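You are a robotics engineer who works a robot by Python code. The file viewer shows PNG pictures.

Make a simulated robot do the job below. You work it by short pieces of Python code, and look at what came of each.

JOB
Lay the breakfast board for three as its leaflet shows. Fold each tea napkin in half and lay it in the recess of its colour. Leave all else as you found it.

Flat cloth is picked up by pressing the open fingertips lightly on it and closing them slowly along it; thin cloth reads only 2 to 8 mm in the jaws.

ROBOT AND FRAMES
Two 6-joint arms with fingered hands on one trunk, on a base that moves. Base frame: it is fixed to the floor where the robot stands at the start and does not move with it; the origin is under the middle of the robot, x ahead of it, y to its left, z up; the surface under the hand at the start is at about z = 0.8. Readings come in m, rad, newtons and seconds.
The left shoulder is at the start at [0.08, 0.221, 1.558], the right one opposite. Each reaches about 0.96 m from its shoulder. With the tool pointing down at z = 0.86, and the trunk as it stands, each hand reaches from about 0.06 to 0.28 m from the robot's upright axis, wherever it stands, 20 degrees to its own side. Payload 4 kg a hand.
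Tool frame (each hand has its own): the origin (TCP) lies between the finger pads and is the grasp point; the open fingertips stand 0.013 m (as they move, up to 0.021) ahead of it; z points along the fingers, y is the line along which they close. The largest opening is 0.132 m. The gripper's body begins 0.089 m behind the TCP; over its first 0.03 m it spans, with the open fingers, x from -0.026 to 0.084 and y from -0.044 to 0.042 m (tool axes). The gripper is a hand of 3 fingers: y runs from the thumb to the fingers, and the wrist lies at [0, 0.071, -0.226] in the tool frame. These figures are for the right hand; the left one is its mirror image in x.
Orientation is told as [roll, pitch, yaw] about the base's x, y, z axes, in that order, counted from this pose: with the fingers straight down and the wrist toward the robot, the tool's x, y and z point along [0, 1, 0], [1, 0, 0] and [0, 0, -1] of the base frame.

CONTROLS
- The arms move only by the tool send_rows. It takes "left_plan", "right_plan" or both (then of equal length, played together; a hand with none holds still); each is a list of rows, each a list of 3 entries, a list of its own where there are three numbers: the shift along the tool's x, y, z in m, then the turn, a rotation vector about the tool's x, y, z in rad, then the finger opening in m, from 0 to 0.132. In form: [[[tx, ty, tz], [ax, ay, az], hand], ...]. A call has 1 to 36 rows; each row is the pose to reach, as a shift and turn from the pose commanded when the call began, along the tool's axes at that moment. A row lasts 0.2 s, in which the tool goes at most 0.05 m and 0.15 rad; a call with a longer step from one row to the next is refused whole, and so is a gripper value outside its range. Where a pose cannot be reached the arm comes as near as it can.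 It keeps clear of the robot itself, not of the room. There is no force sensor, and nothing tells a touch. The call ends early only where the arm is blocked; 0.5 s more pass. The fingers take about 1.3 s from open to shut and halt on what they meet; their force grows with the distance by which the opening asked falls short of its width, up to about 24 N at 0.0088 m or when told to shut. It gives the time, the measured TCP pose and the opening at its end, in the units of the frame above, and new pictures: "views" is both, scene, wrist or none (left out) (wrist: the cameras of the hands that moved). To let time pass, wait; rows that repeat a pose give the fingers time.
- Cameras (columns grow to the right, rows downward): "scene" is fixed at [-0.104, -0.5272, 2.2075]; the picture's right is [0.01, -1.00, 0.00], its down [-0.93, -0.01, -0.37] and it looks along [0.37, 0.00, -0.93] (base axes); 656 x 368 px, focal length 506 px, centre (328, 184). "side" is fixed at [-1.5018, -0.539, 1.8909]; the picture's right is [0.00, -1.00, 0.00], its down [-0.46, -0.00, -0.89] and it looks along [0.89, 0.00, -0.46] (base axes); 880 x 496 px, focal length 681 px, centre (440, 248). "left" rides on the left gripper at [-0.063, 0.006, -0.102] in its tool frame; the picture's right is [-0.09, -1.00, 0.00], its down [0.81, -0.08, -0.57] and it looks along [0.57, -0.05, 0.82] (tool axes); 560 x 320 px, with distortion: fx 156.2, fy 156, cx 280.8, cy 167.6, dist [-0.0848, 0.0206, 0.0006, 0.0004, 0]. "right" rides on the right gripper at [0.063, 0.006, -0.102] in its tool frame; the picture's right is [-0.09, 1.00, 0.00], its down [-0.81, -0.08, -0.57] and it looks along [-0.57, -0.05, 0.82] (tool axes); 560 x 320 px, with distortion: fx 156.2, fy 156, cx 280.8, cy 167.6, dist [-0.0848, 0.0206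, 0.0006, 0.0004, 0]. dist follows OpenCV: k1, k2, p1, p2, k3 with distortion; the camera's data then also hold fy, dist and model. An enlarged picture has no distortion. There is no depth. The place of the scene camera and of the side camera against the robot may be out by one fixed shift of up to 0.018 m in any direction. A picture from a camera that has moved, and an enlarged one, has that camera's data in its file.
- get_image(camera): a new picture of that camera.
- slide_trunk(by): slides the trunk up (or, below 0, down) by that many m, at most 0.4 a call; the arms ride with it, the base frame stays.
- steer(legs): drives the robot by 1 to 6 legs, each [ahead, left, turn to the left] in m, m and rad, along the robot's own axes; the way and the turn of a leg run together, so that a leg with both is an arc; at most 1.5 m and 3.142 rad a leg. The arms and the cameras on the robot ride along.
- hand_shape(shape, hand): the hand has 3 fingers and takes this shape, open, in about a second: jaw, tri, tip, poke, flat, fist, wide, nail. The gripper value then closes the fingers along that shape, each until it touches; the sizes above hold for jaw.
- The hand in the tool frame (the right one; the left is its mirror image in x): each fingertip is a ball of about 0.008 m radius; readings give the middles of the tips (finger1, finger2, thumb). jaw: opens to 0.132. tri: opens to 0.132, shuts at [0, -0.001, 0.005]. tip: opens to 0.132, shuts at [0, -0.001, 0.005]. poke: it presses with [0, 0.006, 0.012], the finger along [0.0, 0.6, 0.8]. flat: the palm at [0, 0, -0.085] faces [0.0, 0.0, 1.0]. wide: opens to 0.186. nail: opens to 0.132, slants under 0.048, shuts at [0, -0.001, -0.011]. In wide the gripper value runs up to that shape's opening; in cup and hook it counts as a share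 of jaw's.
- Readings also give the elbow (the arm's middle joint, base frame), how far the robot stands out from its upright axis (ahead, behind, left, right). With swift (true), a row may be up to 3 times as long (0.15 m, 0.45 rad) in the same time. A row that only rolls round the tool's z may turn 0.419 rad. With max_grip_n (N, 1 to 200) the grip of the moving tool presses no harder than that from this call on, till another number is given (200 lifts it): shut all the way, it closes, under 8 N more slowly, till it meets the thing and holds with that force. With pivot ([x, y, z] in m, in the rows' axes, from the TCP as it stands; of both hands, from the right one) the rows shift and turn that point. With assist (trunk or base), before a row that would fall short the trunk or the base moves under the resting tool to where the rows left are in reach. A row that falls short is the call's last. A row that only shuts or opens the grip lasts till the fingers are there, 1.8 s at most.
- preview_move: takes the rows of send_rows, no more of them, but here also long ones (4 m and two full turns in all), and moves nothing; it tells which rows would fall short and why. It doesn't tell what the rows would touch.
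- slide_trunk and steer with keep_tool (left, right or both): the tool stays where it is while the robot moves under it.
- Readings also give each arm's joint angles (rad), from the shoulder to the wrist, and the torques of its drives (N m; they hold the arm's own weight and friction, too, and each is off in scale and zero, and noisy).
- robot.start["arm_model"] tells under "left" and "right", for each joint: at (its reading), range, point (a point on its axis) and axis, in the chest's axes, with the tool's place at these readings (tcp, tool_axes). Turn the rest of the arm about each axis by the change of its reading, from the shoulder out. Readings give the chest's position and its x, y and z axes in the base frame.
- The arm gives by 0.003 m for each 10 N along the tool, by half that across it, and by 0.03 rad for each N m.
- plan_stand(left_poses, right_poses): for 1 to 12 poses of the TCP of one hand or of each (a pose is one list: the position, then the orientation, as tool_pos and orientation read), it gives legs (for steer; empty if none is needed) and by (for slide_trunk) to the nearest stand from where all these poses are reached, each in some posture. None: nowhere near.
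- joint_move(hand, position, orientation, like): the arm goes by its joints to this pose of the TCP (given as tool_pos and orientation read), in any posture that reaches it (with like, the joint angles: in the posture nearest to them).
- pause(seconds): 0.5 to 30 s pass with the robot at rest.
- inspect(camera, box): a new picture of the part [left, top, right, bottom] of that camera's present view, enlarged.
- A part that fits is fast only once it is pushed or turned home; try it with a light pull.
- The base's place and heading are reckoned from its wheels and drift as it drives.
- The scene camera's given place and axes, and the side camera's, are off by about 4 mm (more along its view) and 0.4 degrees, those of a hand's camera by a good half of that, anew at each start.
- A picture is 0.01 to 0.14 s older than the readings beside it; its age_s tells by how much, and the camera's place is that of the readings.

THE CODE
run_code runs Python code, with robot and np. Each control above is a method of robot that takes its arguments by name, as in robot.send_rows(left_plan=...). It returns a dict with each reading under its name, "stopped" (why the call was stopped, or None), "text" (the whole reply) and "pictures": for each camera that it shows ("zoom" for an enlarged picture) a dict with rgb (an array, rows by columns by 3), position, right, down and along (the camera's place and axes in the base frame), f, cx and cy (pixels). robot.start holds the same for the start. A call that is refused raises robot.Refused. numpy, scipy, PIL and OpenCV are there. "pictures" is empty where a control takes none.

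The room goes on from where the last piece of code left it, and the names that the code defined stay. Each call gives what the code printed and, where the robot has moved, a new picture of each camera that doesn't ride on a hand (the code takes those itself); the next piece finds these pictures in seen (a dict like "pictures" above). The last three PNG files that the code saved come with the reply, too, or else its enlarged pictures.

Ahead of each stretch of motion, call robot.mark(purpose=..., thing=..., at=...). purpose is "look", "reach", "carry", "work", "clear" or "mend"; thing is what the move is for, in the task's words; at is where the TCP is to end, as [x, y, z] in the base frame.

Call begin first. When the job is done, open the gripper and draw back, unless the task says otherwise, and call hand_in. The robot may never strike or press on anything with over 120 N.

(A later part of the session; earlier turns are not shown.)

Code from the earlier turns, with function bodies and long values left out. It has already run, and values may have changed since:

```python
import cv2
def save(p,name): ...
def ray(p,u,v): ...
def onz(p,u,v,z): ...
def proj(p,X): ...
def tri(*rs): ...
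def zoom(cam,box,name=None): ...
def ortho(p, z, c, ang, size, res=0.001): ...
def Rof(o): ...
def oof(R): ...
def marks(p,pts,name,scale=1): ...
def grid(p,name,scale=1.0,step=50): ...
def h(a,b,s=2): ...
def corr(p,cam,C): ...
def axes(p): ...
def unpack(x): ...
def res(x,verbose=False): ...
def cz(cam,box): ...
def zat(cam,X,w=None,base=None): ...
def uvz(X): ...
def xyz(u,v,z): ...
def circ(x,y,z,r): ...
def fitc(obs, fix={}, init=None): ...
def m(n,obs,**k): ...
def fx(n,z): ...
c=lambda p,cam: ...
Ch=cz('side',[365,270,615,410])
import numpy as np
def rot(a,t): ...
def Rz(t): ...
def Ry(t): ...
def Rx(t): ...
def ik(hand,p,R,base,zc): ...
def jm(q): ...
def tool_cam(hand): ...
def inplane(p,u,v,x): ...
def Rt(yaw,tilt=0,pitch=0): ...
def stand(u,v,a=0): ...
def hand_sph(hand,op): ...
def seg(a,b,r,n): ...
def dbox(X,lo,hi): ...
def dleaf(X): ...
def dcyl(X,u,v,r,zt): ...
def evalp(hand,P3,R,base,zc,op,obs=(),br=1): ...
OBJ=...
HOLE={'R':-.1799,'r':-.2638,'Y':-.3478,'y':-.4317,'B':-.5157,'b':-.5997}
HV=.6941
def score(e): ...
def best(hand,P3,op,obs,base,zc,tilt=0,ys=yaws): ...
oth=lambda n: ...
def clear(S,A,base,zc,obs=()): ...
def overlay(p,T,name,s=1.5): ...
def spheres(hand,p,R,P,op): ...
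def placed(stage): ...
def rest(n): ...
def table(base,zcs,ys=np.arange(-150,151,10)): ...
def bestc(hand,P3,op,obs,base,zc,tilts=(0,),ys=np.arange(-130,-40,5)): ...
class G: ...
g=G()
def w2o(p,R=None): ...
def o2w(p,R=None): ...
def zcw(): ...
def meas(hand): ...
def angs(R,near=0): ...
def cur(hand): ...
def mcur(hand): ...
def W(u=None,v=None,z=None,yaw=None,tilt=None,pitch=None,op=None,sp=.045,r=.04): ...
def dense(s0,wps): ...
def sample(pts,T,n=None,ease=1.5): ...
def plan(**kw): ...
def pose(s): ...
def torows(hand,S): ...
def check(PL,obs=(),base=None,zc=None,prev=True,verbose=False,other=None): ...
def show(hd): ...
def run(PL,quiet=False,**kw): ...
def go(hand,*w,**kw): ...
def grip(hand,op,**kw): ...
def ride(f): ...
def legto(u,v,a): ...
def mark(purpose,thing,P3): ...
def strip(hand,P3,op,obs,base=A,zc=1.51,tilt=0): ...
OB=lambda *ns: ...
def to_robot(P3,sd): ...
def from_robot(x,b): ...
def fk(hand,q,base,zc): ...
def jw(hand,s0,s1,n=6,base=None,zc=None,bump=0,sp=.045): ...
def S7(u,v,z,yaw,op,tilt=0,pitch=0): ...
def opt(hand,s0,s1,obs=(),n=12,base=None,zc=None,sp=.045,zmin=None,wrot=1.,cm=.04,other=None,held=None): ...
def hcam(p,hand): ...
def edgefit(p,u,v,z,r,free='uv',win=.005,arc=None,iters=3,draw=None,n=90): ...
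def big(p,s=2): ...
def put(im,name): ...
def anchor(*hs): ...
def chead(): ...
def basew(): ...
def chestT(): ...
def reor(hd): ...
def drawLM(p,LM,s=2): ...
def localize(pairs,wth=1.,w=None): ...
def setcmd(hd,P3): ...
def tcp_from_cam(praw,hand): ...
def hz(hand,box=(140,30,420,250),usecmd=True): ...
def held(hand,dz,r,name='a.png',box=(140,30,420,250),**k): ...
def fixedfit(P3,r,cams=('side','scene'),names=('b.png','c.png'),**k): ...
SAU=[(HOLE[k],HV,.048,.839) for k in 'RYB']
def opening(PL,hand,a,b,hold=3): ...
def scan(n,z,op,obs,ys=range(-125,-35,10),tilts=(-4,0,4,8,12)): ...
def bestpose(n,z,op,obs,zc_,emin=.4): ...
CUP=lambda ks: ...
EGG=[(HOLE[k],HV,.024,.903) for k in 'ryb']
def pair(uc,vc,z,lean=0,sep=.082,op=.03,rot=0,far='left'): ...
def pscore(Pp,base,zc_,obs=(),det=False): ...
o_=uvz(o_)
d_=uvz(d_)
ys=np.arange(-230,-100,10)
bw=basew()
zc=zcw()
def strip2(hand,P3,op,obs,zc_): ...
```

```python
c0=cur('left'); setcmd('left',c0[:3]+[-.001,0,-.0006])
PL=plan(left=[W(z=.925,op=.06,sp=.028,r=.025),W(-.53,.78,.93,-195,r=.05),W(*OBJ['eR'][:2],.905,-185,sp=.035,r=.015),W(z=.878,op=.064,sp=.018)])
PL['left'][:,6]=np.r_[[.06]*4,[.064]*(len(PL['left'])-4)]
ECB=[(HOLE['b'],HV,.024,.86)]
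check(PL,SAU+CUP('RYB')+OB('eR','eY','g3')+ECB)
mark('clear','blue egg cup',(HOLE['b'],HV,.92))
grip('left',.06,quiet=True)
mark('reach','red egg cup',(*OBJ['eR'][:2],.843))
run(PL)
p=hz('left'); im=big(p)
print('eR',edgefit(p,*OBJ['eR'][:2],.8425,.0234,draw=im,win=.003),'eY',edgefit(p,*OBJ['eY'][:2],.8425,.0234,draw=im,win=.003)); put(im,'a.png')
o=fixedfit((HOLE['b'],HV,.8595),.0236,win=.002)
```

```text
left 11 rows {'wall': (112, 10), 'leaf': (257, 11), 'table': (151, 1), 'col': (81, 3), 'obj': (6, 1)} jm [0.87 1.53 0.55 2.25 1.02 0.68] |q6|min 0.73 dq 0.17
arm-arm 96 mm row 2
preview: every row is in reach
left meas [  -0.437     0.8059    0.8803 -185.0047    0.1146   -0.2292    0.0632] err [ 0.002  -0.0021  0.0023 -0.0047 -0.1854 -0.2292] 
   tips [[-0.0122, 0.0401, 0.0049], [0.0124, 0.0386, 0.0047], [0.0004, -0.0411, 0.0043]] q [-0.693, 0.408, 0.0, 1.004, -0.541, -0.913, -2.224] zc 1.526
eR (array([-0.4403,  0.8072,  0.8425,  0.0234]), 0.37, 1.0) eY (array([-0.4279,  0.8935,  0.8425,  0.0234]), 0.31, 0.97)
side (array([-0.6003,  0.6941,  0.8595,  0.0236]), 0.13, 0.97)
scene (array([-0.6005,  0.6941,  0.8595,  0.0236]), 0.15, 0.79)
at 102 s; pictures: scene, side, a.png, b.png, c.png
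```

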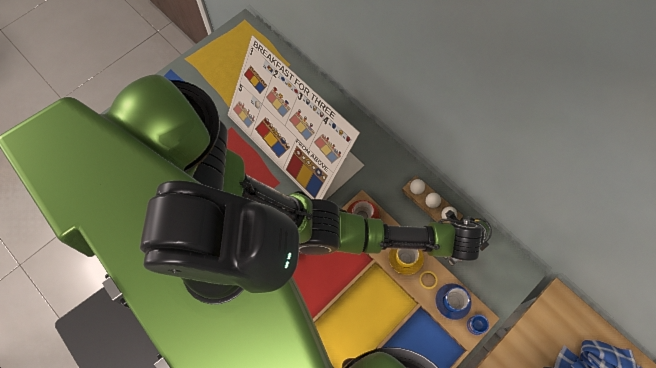

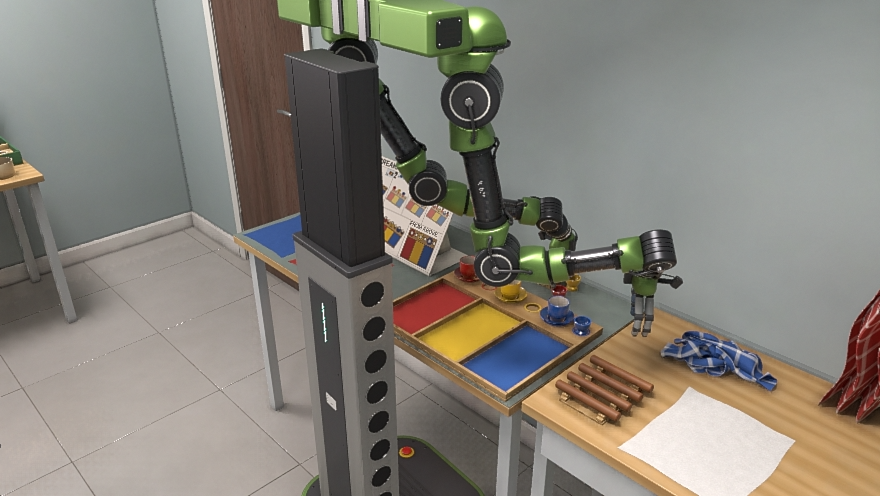

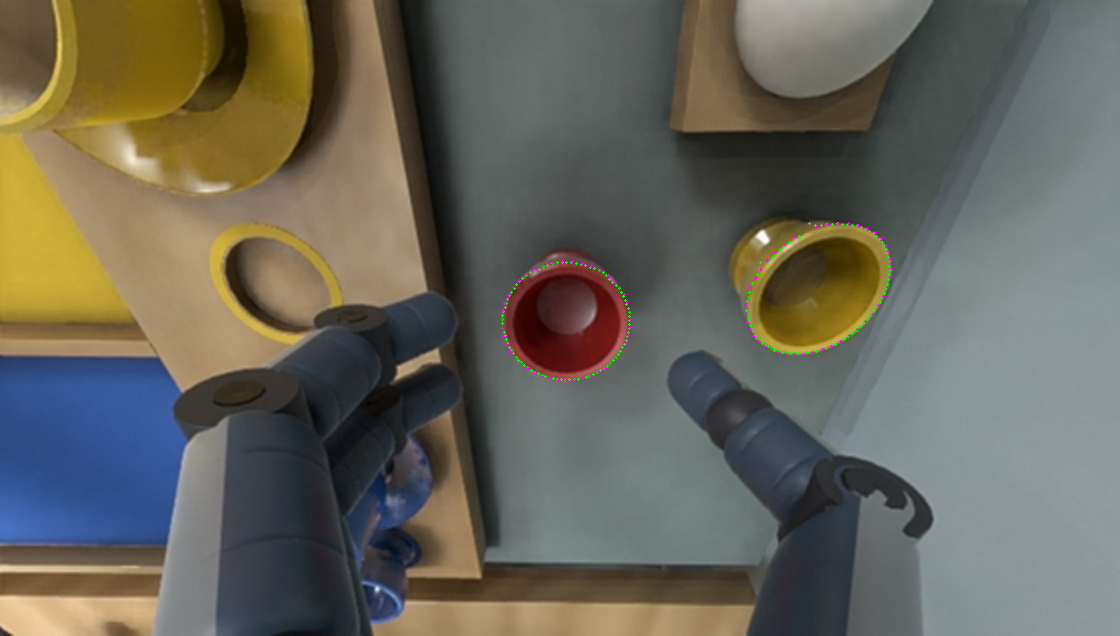

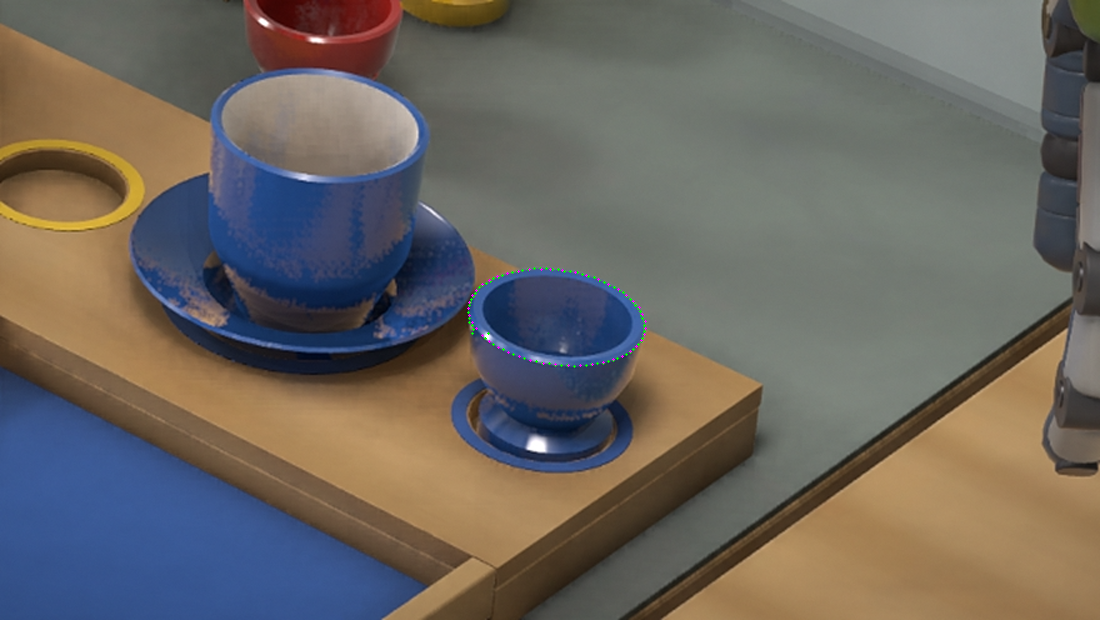

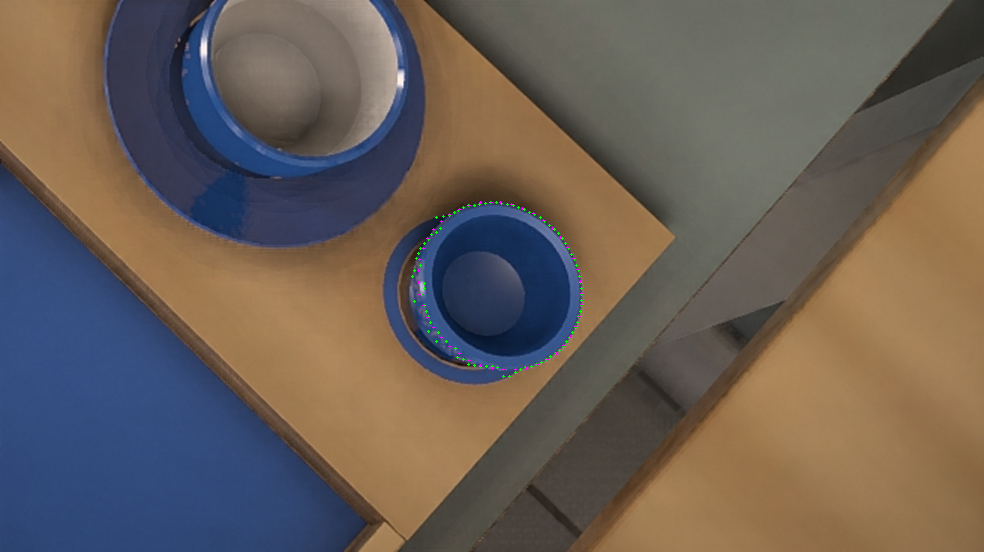

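```python
c0=cur('left'); setcmd('left',c0[:3]+[.0013,-.0012,.001])
go('left',W(OBJ['eR'][0],OBJ['eR'][1]+.0015,.8425,op=.063,sp=.014))
grip('left',.03,max_grip_n=6)
assert .033<g.st['left_opening']<.05
ydir=lambda y:np.array([np.sin(np.radians(y)),np.cos(np.radians(y))])
tr=np.array([HOLE['r'],HV])-.002*ydir(-178)
PL=plan(left=[W(z=.905,sp=.02,r=.03),W(-.30,.785,.925,-180,sp=.038,r=.04),W(tr[0],tr[1]+.012,.918,-178,sp=.03,r=.02),W(*tr,.874,sp=.018)])
check(PL,SAU+CUP('RYB')+OB('eY','g1','g2','g3')+ECB); print(PL['left'][:,:3].round(3))
```

```text
left meas [  -0.4394    0.8119    0.8419 -184.9481    0.1146    0.1146    0.0632] err [-0.0004  0.0024 -0.0006  0.0519 -0.1854  0.1146] 
   tips [[-0.0122, 0.0401, 0.0049], [0.0124, 0.0386, 0.0047], [0.0004, -0.0411, 0.0043]] q [-0.689, 0.473, 0.0, 0.784, -0.62, -0.777, -2.11] zc 1.526
left meas [  -0.4394    0.8116    0.8417 -184.9481    0.1146    0.1146    0.0397] err [-0.0004  0.0021 -0.0008  0.0519 -0.1854  0.1146] 
   tips [[-0.012, 0.0277, 0.0052], [0.0126, 0.0294, 0.0055], [0.0003, -0.0294, 0.004]] q [-0.689, 0.473, 0.0, 0.784, -0.62, -0.777, -2.108] zc 1.526
left 13 rows {'wall': (120, 1), 'leaf': (116, 13), 'table': (132, 1), 'col': (41, 9), 'obj': (29, 13)} jm [1.18 1.   0.78 2.28 0.88 0.55] |q6|min 0.82 dq 0.15
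arm-arm 221 mm row 1
preview: every row is in reach
[[-0.439  0.81   0.849]
 [-0.439  0.81   0.867]
 [-0.437  0.809  0.888]
 [-0.417  0.806  0.908]
 [-0.381  0.799  0.913]
 [-0.345  0.793  0.919]
 [-0.311  0.782  0.922]
 [-0.289  0.759  0.923]
 [-0.275  0.733  0.92 ]
 [-0.265  0.71   0.912]
 [-0.264  0.702  0.895]
 [-0.264  0.698  0.88 ]
 [-0.264  0.696  0.874]]
at 105 s; pictures: scene, side
```

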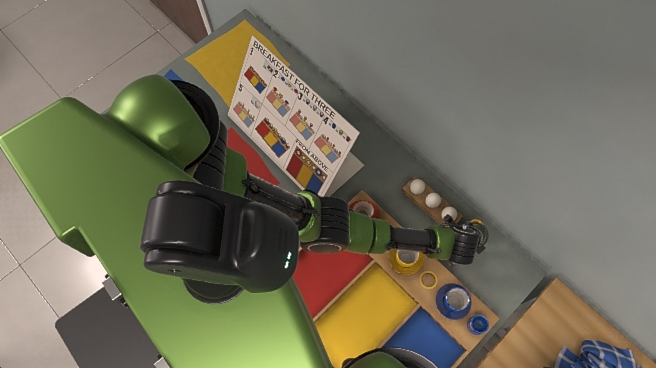

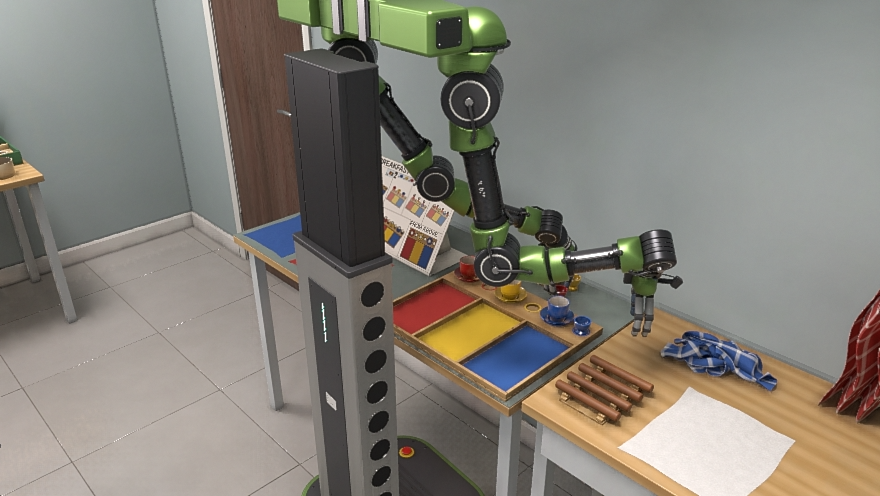

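```python
mark('carry','red egg cup',(*tr,.86))
run(PL)
def eggcup_look(hand,k):
    p=hz(hand,(200,90,360,210)); im=big(p); c0=cur(hand)
    a=edgefit(p,HOLE[k],HV,c0[2],.0234,draw=im,win=.002); b=edgefit(p,HOLE[k],HV,.825,.0244,draw=im,win=.003)
    print('rim',a,'ring',b,'diff',a[0][:2]-b[0][:2]); put(im,'a.png')
    return fixedfit((HOLE[k],HV,c0[2]),.0236,win=.002,cams=('side',))
eggcup_look('left','r');
```

```text
left meas [  -0.2638    0.6963    0.8729 -178.0147    0.1146   -0.2292    0.0397] err [-0.      0.0002 -0.0011 -0.0147 -0.1854 -0.2292] 
   tips [[-0.0114, 0.0271, 0.0051], [0.0126, 0.0294, 0.0055], [0.0003, -0.0294, 0.004]] q [-0.569, -0.143, 0.0, 1.677, -0.497, -1.019, -2.299] zc 1.5275
rim (array([-0.2644,  0.6936,  0.874 ,  0.0234]), 0.21, 0.84) ring (array([-0.2644,  0.6922,  0.825 ,  0.0244]), 0.1, 0.68) diff [-0.      0.0014]
side (array([-0.2637,  0.6947,  0.874 ,  0.0236]), 0.94, 0.36)
at 108 s; pictures: scene, side, a.png, b.png
```

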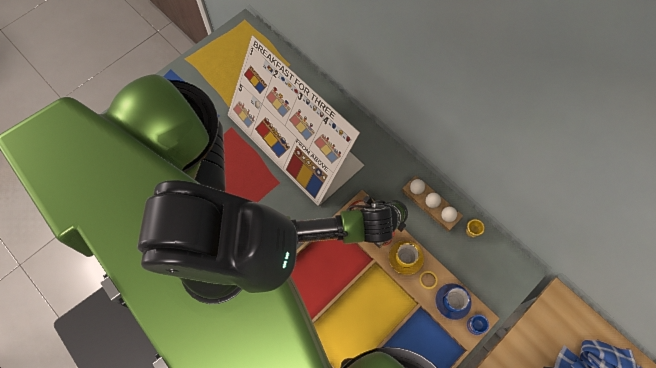

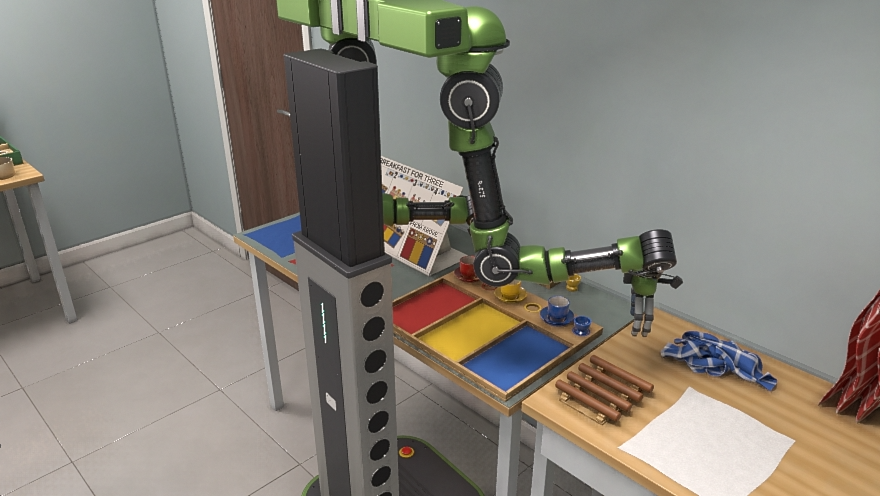

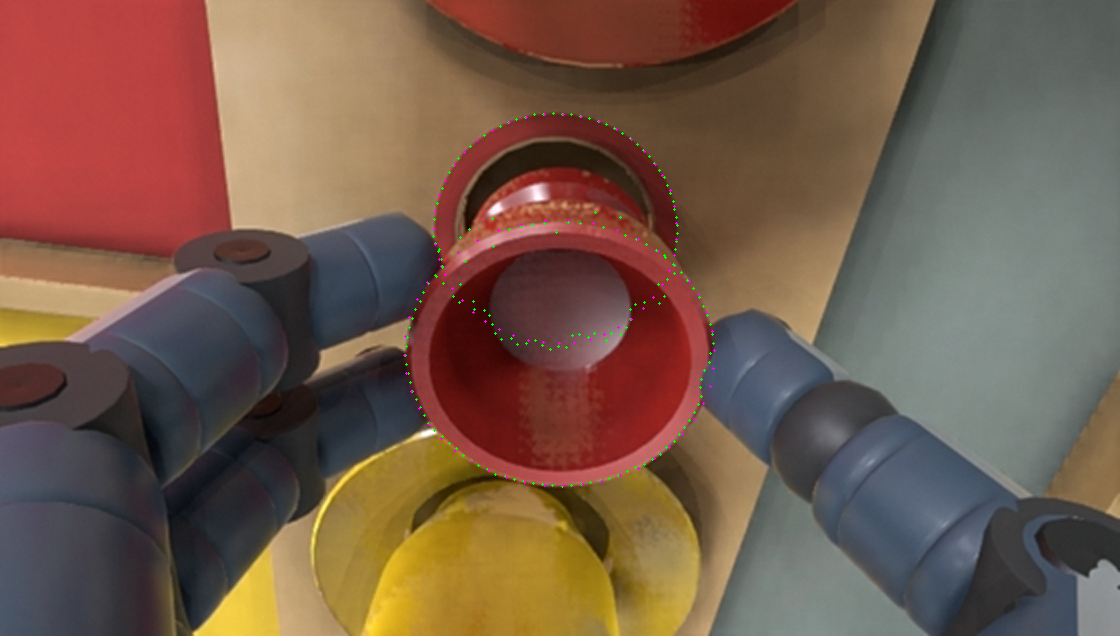

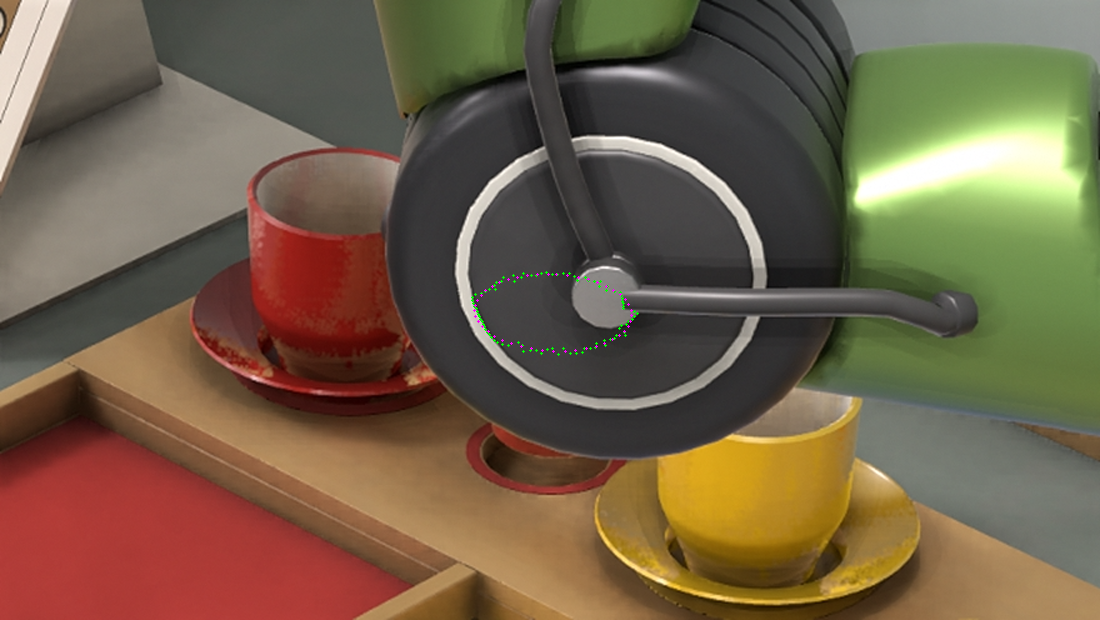

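```python
c0=cur('left')
go('left',W(c0[0],c0[1]-.0013,.870,sp=.008,r=.002),W(z=.860,sp=.005))
eggcup_look('left','r');
anchor('right')
ECR=[(HOLE['r'],HV,.024,.86)]
PL=plan(left=[W(z=.925,op=.06,sp=.028,r=.025),W(OBJ['g1'][0]-.003,OBJ['g1'][1]-.015,.925,-175,0,sp=.04,r=.02),W(*OBJ['g1'][:2],.895,sp=.02)],
        right=[W(-.60,.84,.96,-148,r=.1),W(OBJ['eY'][0]-.012,OBJ['eY'][1],.915,-150,r=.02),W(*OBJ['eY'][:2],.88,op=.064,sp=.02)])
PL['left'][:,6]=.06;opening(PL,'right',.07,.064,0)
check(PL,SAU+CUP('RYB')+OB('eY','g1','g2','g3')+ECB+ECR)
```

```text
left meas [  -0.2642    0.6967    0.8587 -178.0147    0.1146   -0.2292    0.0397] err [-0.0005  0.0019 -0.0013 -0.0147 -0.1854 -0.2292] 
   tips [[-0.0114, 0.0271, 0.0051], [0.0126, 0.0294, 0.0055], [0.0003, -0.0294, 0.004]] q [-0.572, -0.138, 0.0, 1.63, -0.513, -0.984, -2.271] zc 1.5275
rim (array([-0.2648,  0.6924,  0.86  ,  0.0234]), 0.18, 0.84) ring (array([-0.2642,  0.6922,  0.825 ,  0.0244]), 0.2, 0.54) diff [-0.0006  0.0001]
side (array([-0.2652,  0.6933,  0.86  ,  0.0236]), 1.12, 0.33)
left 14 rows {'wall': (49, 14), 'leaf': (91, 9), 'table': (150, 1), 'col': (40, 5), 'obj': (6, 1)} jm [1.3  0.99 0.75 2.36 0.87 0.42] |q6|min 0.93 dq 0.07
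right 14 rows {'wall': (27, 14), 'leaf': (327, 14), 'table': (147, 14), 'col': (103, 2), 'obj': (25, 14)} jm [1.07 1.21 0.82 2.15 0.24 0.44] |q6|min 0.82 dq 0.10
arm-arm 87 mm row 14
preview: every row is in reach
at 110 s; pictures: scene, side, a.png, b.png
```

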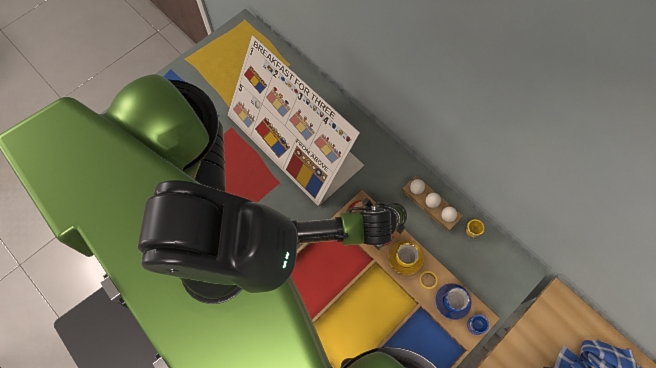

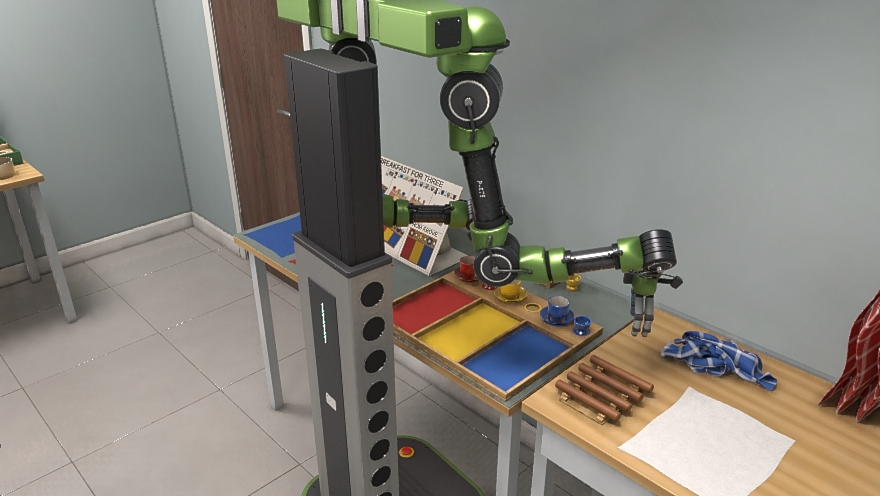

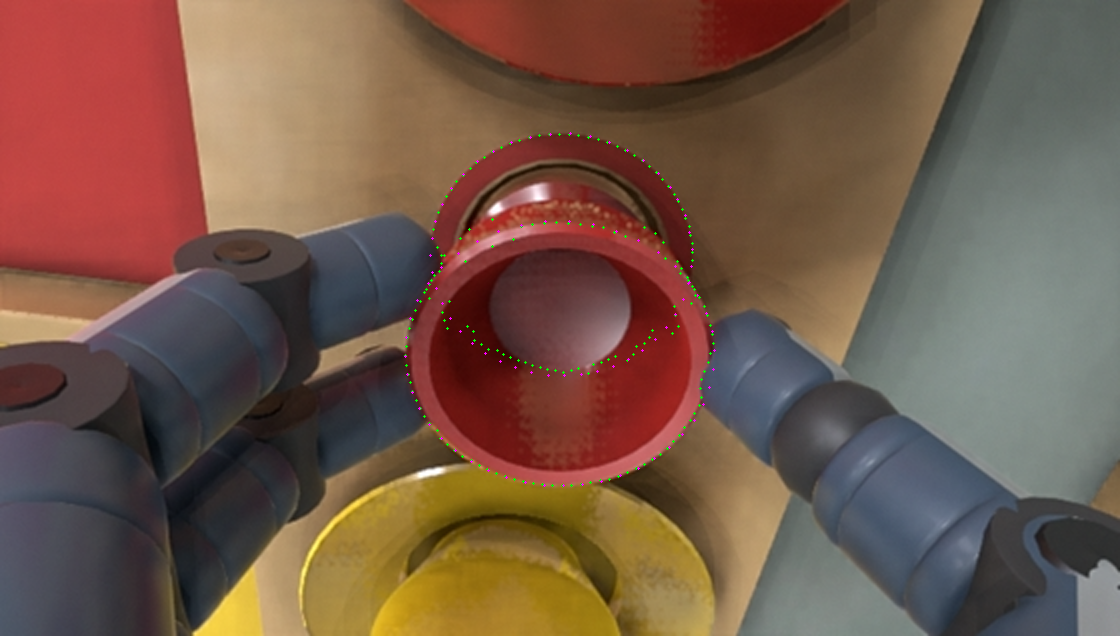

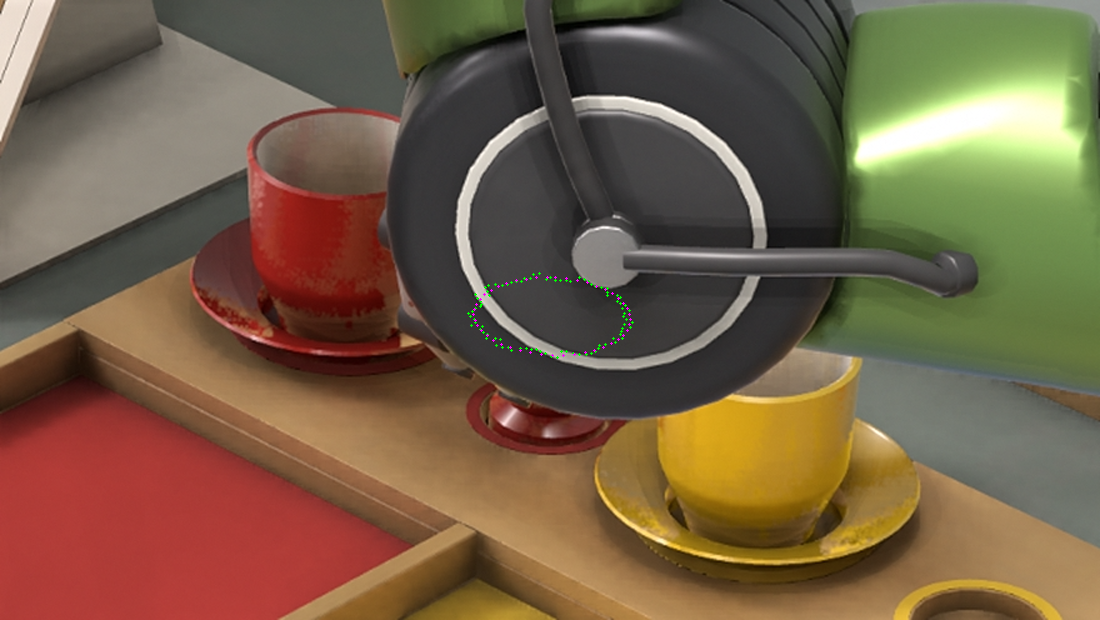

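```python
mark('clear','red egg cup',(HOLE['r'],HV,.92))
grip('left',.06,quiet=True)
mark('reach','yellow egg cup',(*OBJ['eY'][:2],.843))
run(PL)
p=hz('right'); im=big(p)
print('eY',edgefit(p,*OBJ['eY'][:2],.8425,.0234,draw=im,win=.003)); put(im,'a.png')
o=fixedfit((HOLE['r'],HV,.8595),.0236,win=.002,cams=('side',))
p=hz('left'); im=big(p)
for n in ['g1','g2','g3']:
    for q in proj(p,circ(*xyz(*OBJ[n][:2],0)[:2],.835,.0218))[::5]: cv2.circle(im,(int(q[0]*2),int(q[1]*2)),1,(255,0,255),-1)
put(im,'c.png')
```

```text
left meas [  -0.2286    0.8734    0.8949 -174.9208   -0.1719    0.1146    0.0593] err [ 0.0001  0.0014 -0.0001  0.0792 -0.1719  0.1146] 
   tips [[-0.0118, 0.0385, 0.0054], [0.0121, 0.0373, 0.0047], [0.0002, -0.0387, 0.0037]] q [-0.284, 0.229, 0.0, 1.314, -0.368, -0.929, -2.555] zc 1.5266
right meas [  -0.426     0.8974    0.8799 -150.2265    0.0573   -0.1146    0.0645] err [-0.      0.0014 -0.0001 -0.2265  0.0573 -0.1146] 
   tips [[0.0117, 0.0401, 0.005], [-0.0116, 0.0401, 0.0052], [0.0007, -0.0422, 0.0035]] q [-0.176, 0.365, 0.0, 1.072, 0.374, -0.819, 2.541] zc 1.5266
eY (array([-0.4241,  0.8958,  0.8425,  0.0234]), 0.15, 1.0)
side (array([-0.2651,  0.6933,  0.8595,  0.0236]), 0.26, 0.78)
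at 115 s; pictures: scene, side, a.png, b.png, c.png
```

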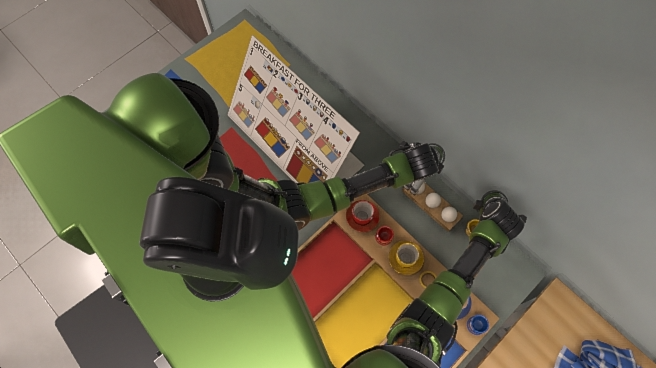

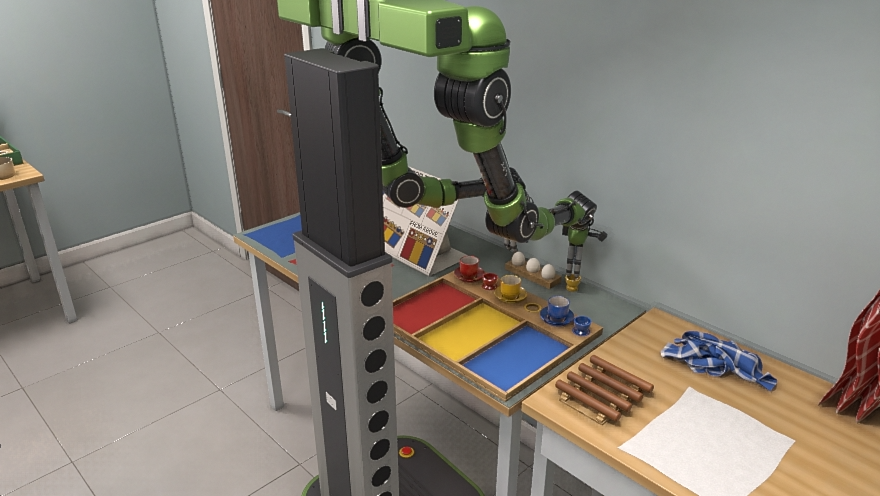

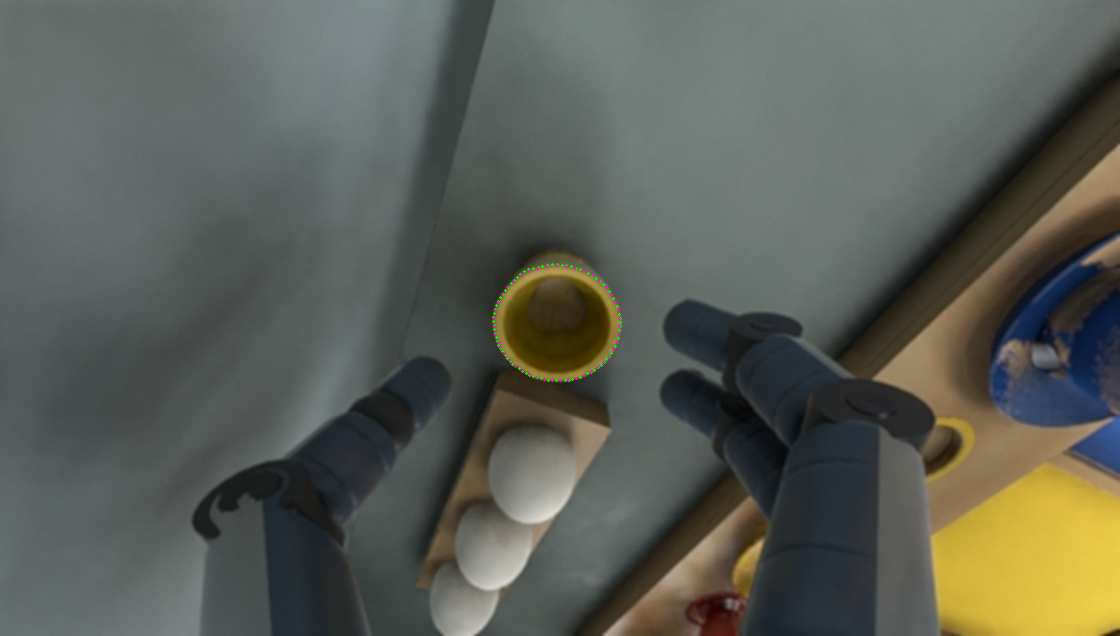

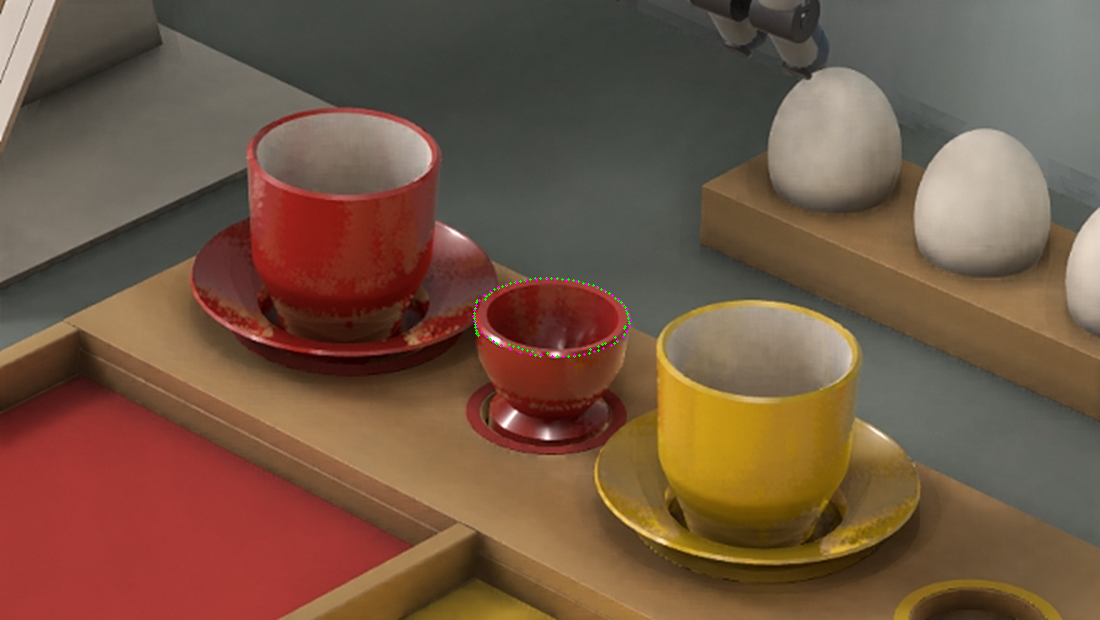

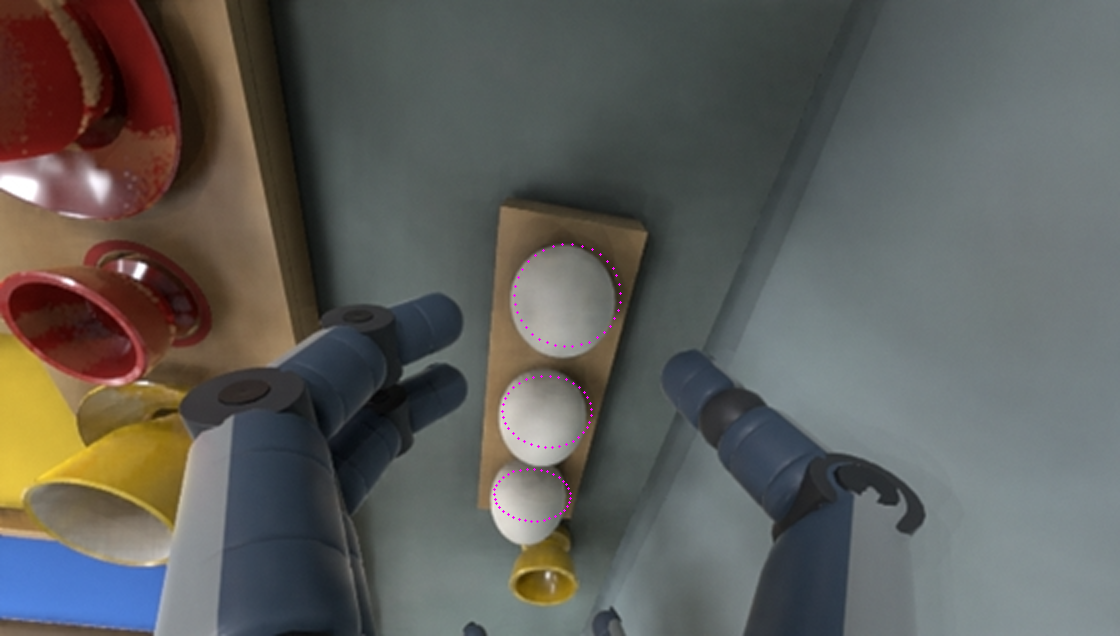

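```python
go('right',W(-.424,.897,.8425,op=.063,sp=.014))
grip('right',.03,max_grip_n=6)
assert .033<g.st['right_opening']<.05
ty=np.array([HOLE['y'],HV])-.002*ydir(-152)+[.001,0]
PL=plan(right=[W(z=.905,sp=.02,r=.03),W(ty[0],ty[1]+.015,.915,-152,sp=.038,r=.025),W(*ty,.874,sp=.018)])
check(PL,SAU+CUP('RYB')+OB('g1','g2','g3')+ECB+ECR)
mark('carry','yellow egg cup',(*ty,.86))
run(PL)
eggcup_look('right','y');
```

```text
right meas [  -0.4248    0.8958    0.8429 -150.2265    0.0573   -0.1146    0.0637] err [-0.0008 -0.0012  0.0004 -0.2265  0.0573 -0.1146] 
   tips [[0.0117, 0.0401, 0.005], [-0.0116, 0.0401, 0.0052], [0.0004, -0.0413, 0.0041]] q [-0.182, 0.412, 0.0, 0.888, 0.426, -0.693, 2.47] zc 1.5266
right meas [  -0.4248    0.8957    0.8428 -150.2265    0.0573   -0.1146    0.0402] err [-0.0008 -0.0013  0.0003 -0.2265  0.0573 -0.1146] 
   tips [[0.0123, 0.0289, 0.0046], [-0.0123, 0.0281, 0.0052], [0.0004, -0.0276, 0.004]] q [-0.182, 0.41, 0.0, 0.888, 0.426, -0.691, 2.47] zc 1.5266
right 12 rows {'wall': (26, 1), 'leaf': (311, 6), 'table': (115, 1), 'col': (36, 10), 'obj': (24, 12)} jm [1.64 0.95 0.76 2.45 0.99 0.28] |q6|min 0.72 dq 0.15
arm-arm 85 mm row 3
preview: every row is in reach
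right meas [  -0.4294    0.6958    0.8737 -152.0601    0.        0.        0.0402] err [ 0.0004 -0.0001 -0.0003 -0.0601  0.      0.    ] 
   tips [[0.0123, 0.0289, 0.0046], [-0.0123, 0.0281, 0.0052], [0.0004, -0.0276, 0.004]] q [-0.237, -0.199, 0.0, 1.73, 0.279, -0.88, 2.697] zc 1.5265
rim (array([-0.431 ,  0.6952,  0.874 ,  0.0234]), 0.39, 0.69) ring (array([-0.4319,  0.6946,  0.825 ,  0.0244]), 0.2, 0.7) diff [0.0009 0.0006]
side (array([-0.4308,  0.6943,  0.874 ,  0.0236]), 0.91, 0.41)
at 121 s; pictures: scene, side, a.png, b.png
```

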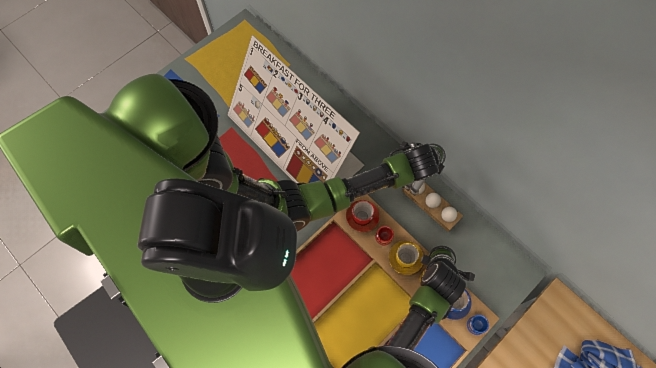

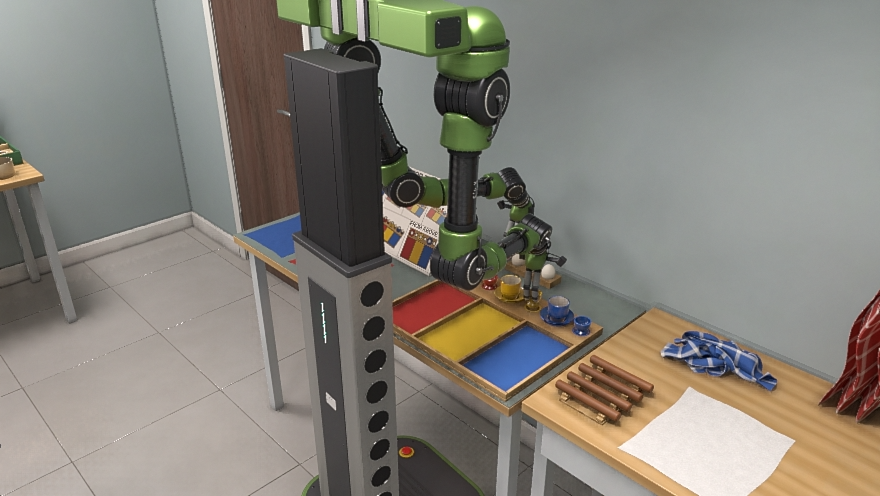

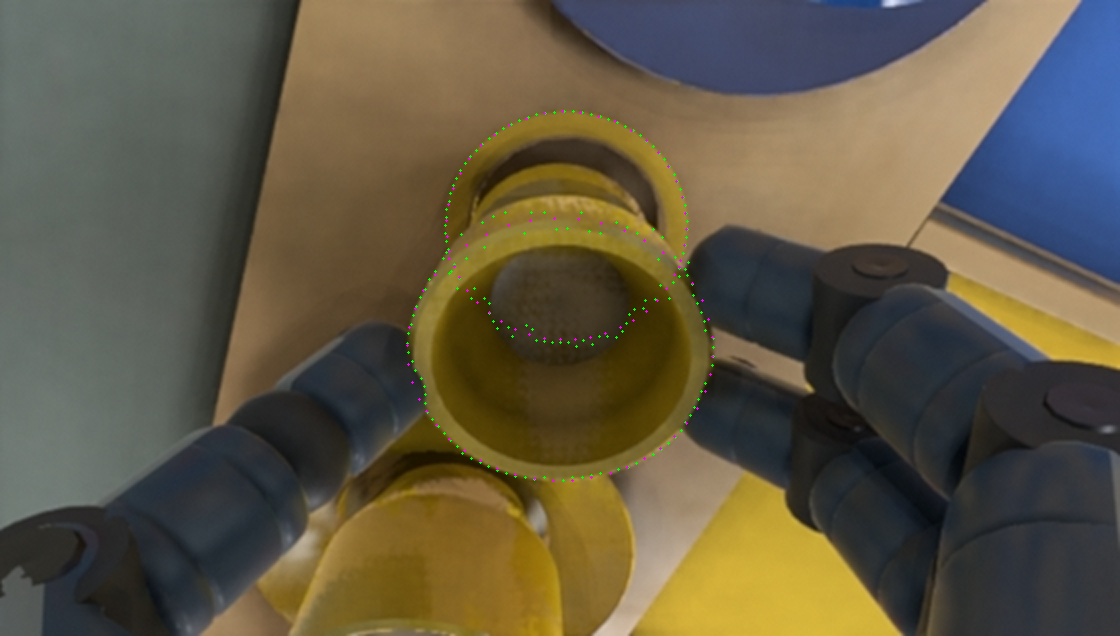

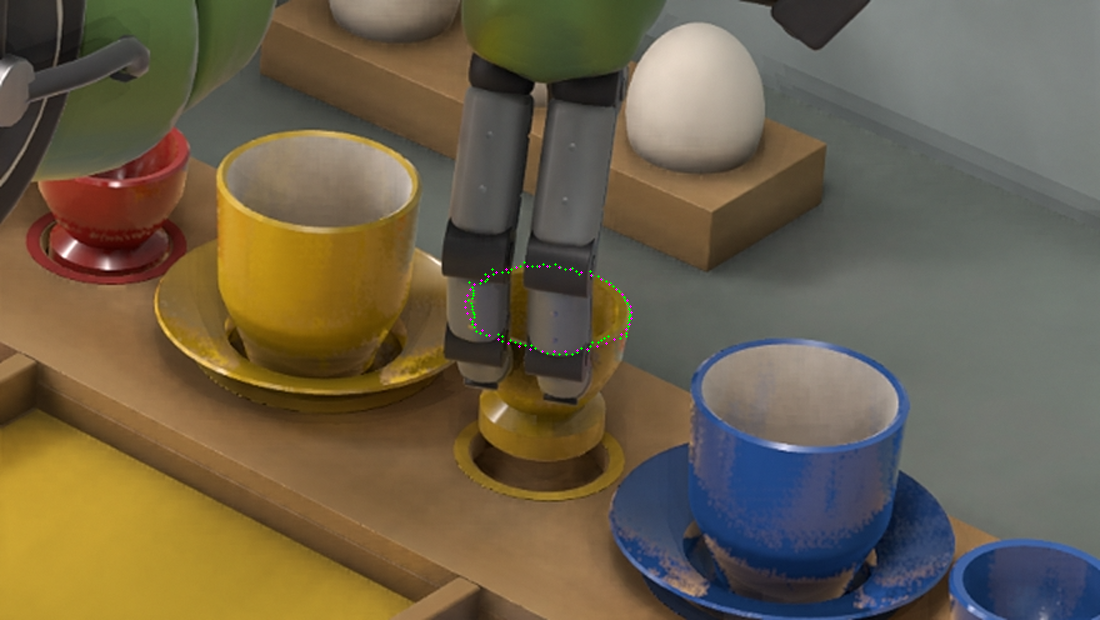

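```python
c0=cur('right')
go('right',W(c0[0]-.0008,c0[1]-.0007,.870,sp=.008,r=.002),W(z=.860,sp=.005))
eggcup_look('right','y');
ECY=[(HOLE['y'],HV,.024,.86)]
PL=plan(right=[W(z=.925,op=.058,sp=.028,r=.025),W(-.44,.83,.925,-145,op=.06)]); PL['right'][:,6]=np.r_[[.058]*3,[.062]*(len(PL['right'])-3)]
check(PL,SAU+CUP('RYB')+OB('g1','g2','g3')+ECB+ECR+ECY)
```

```text
right meas [  -0.4295    0.6945    0.8606 -152.0601    0.        0.1146    0.0402] err [ 0.001  -0.0006  0.0006 -0.0601  0.      0.1146] 
   tips [[0.0123, 0.0289, 0.0046], [-0.0123, 0.0281, 0.0052], [0.0004, -0.0276, 0.004]] q [-0.232, -0.195, 0.0, 1.689, 0.293, -0.843, 2.677] zc 1.5264
rim (array([-0.4314,  0.6944,  0.86  ,  0.0234]), 0.27, 0.63) ring (array([-0.4316,  0.6944,  0.825 ,  0.0244]), 0.12, 0.62) diff [ 0.0001 -0.0001]
side (array([-0.4304,  0.6953,  0.86  ,  0.0236]), 1.18, 0.32)
right 7 rows {'wall': (88, 7), 'leaf': (317, 1), 'table': (140, 1), 'col': (35, 3), 'obj': (5, 1)} jm [1.64 0.95 0.7  2.47 0.93 0.28] |q6|min 0.88 dq 0.12
arm-arm 110 mm row 6
preview: every row is in reach
at 122 s; pictures: scene, side, a.png, b.png
```

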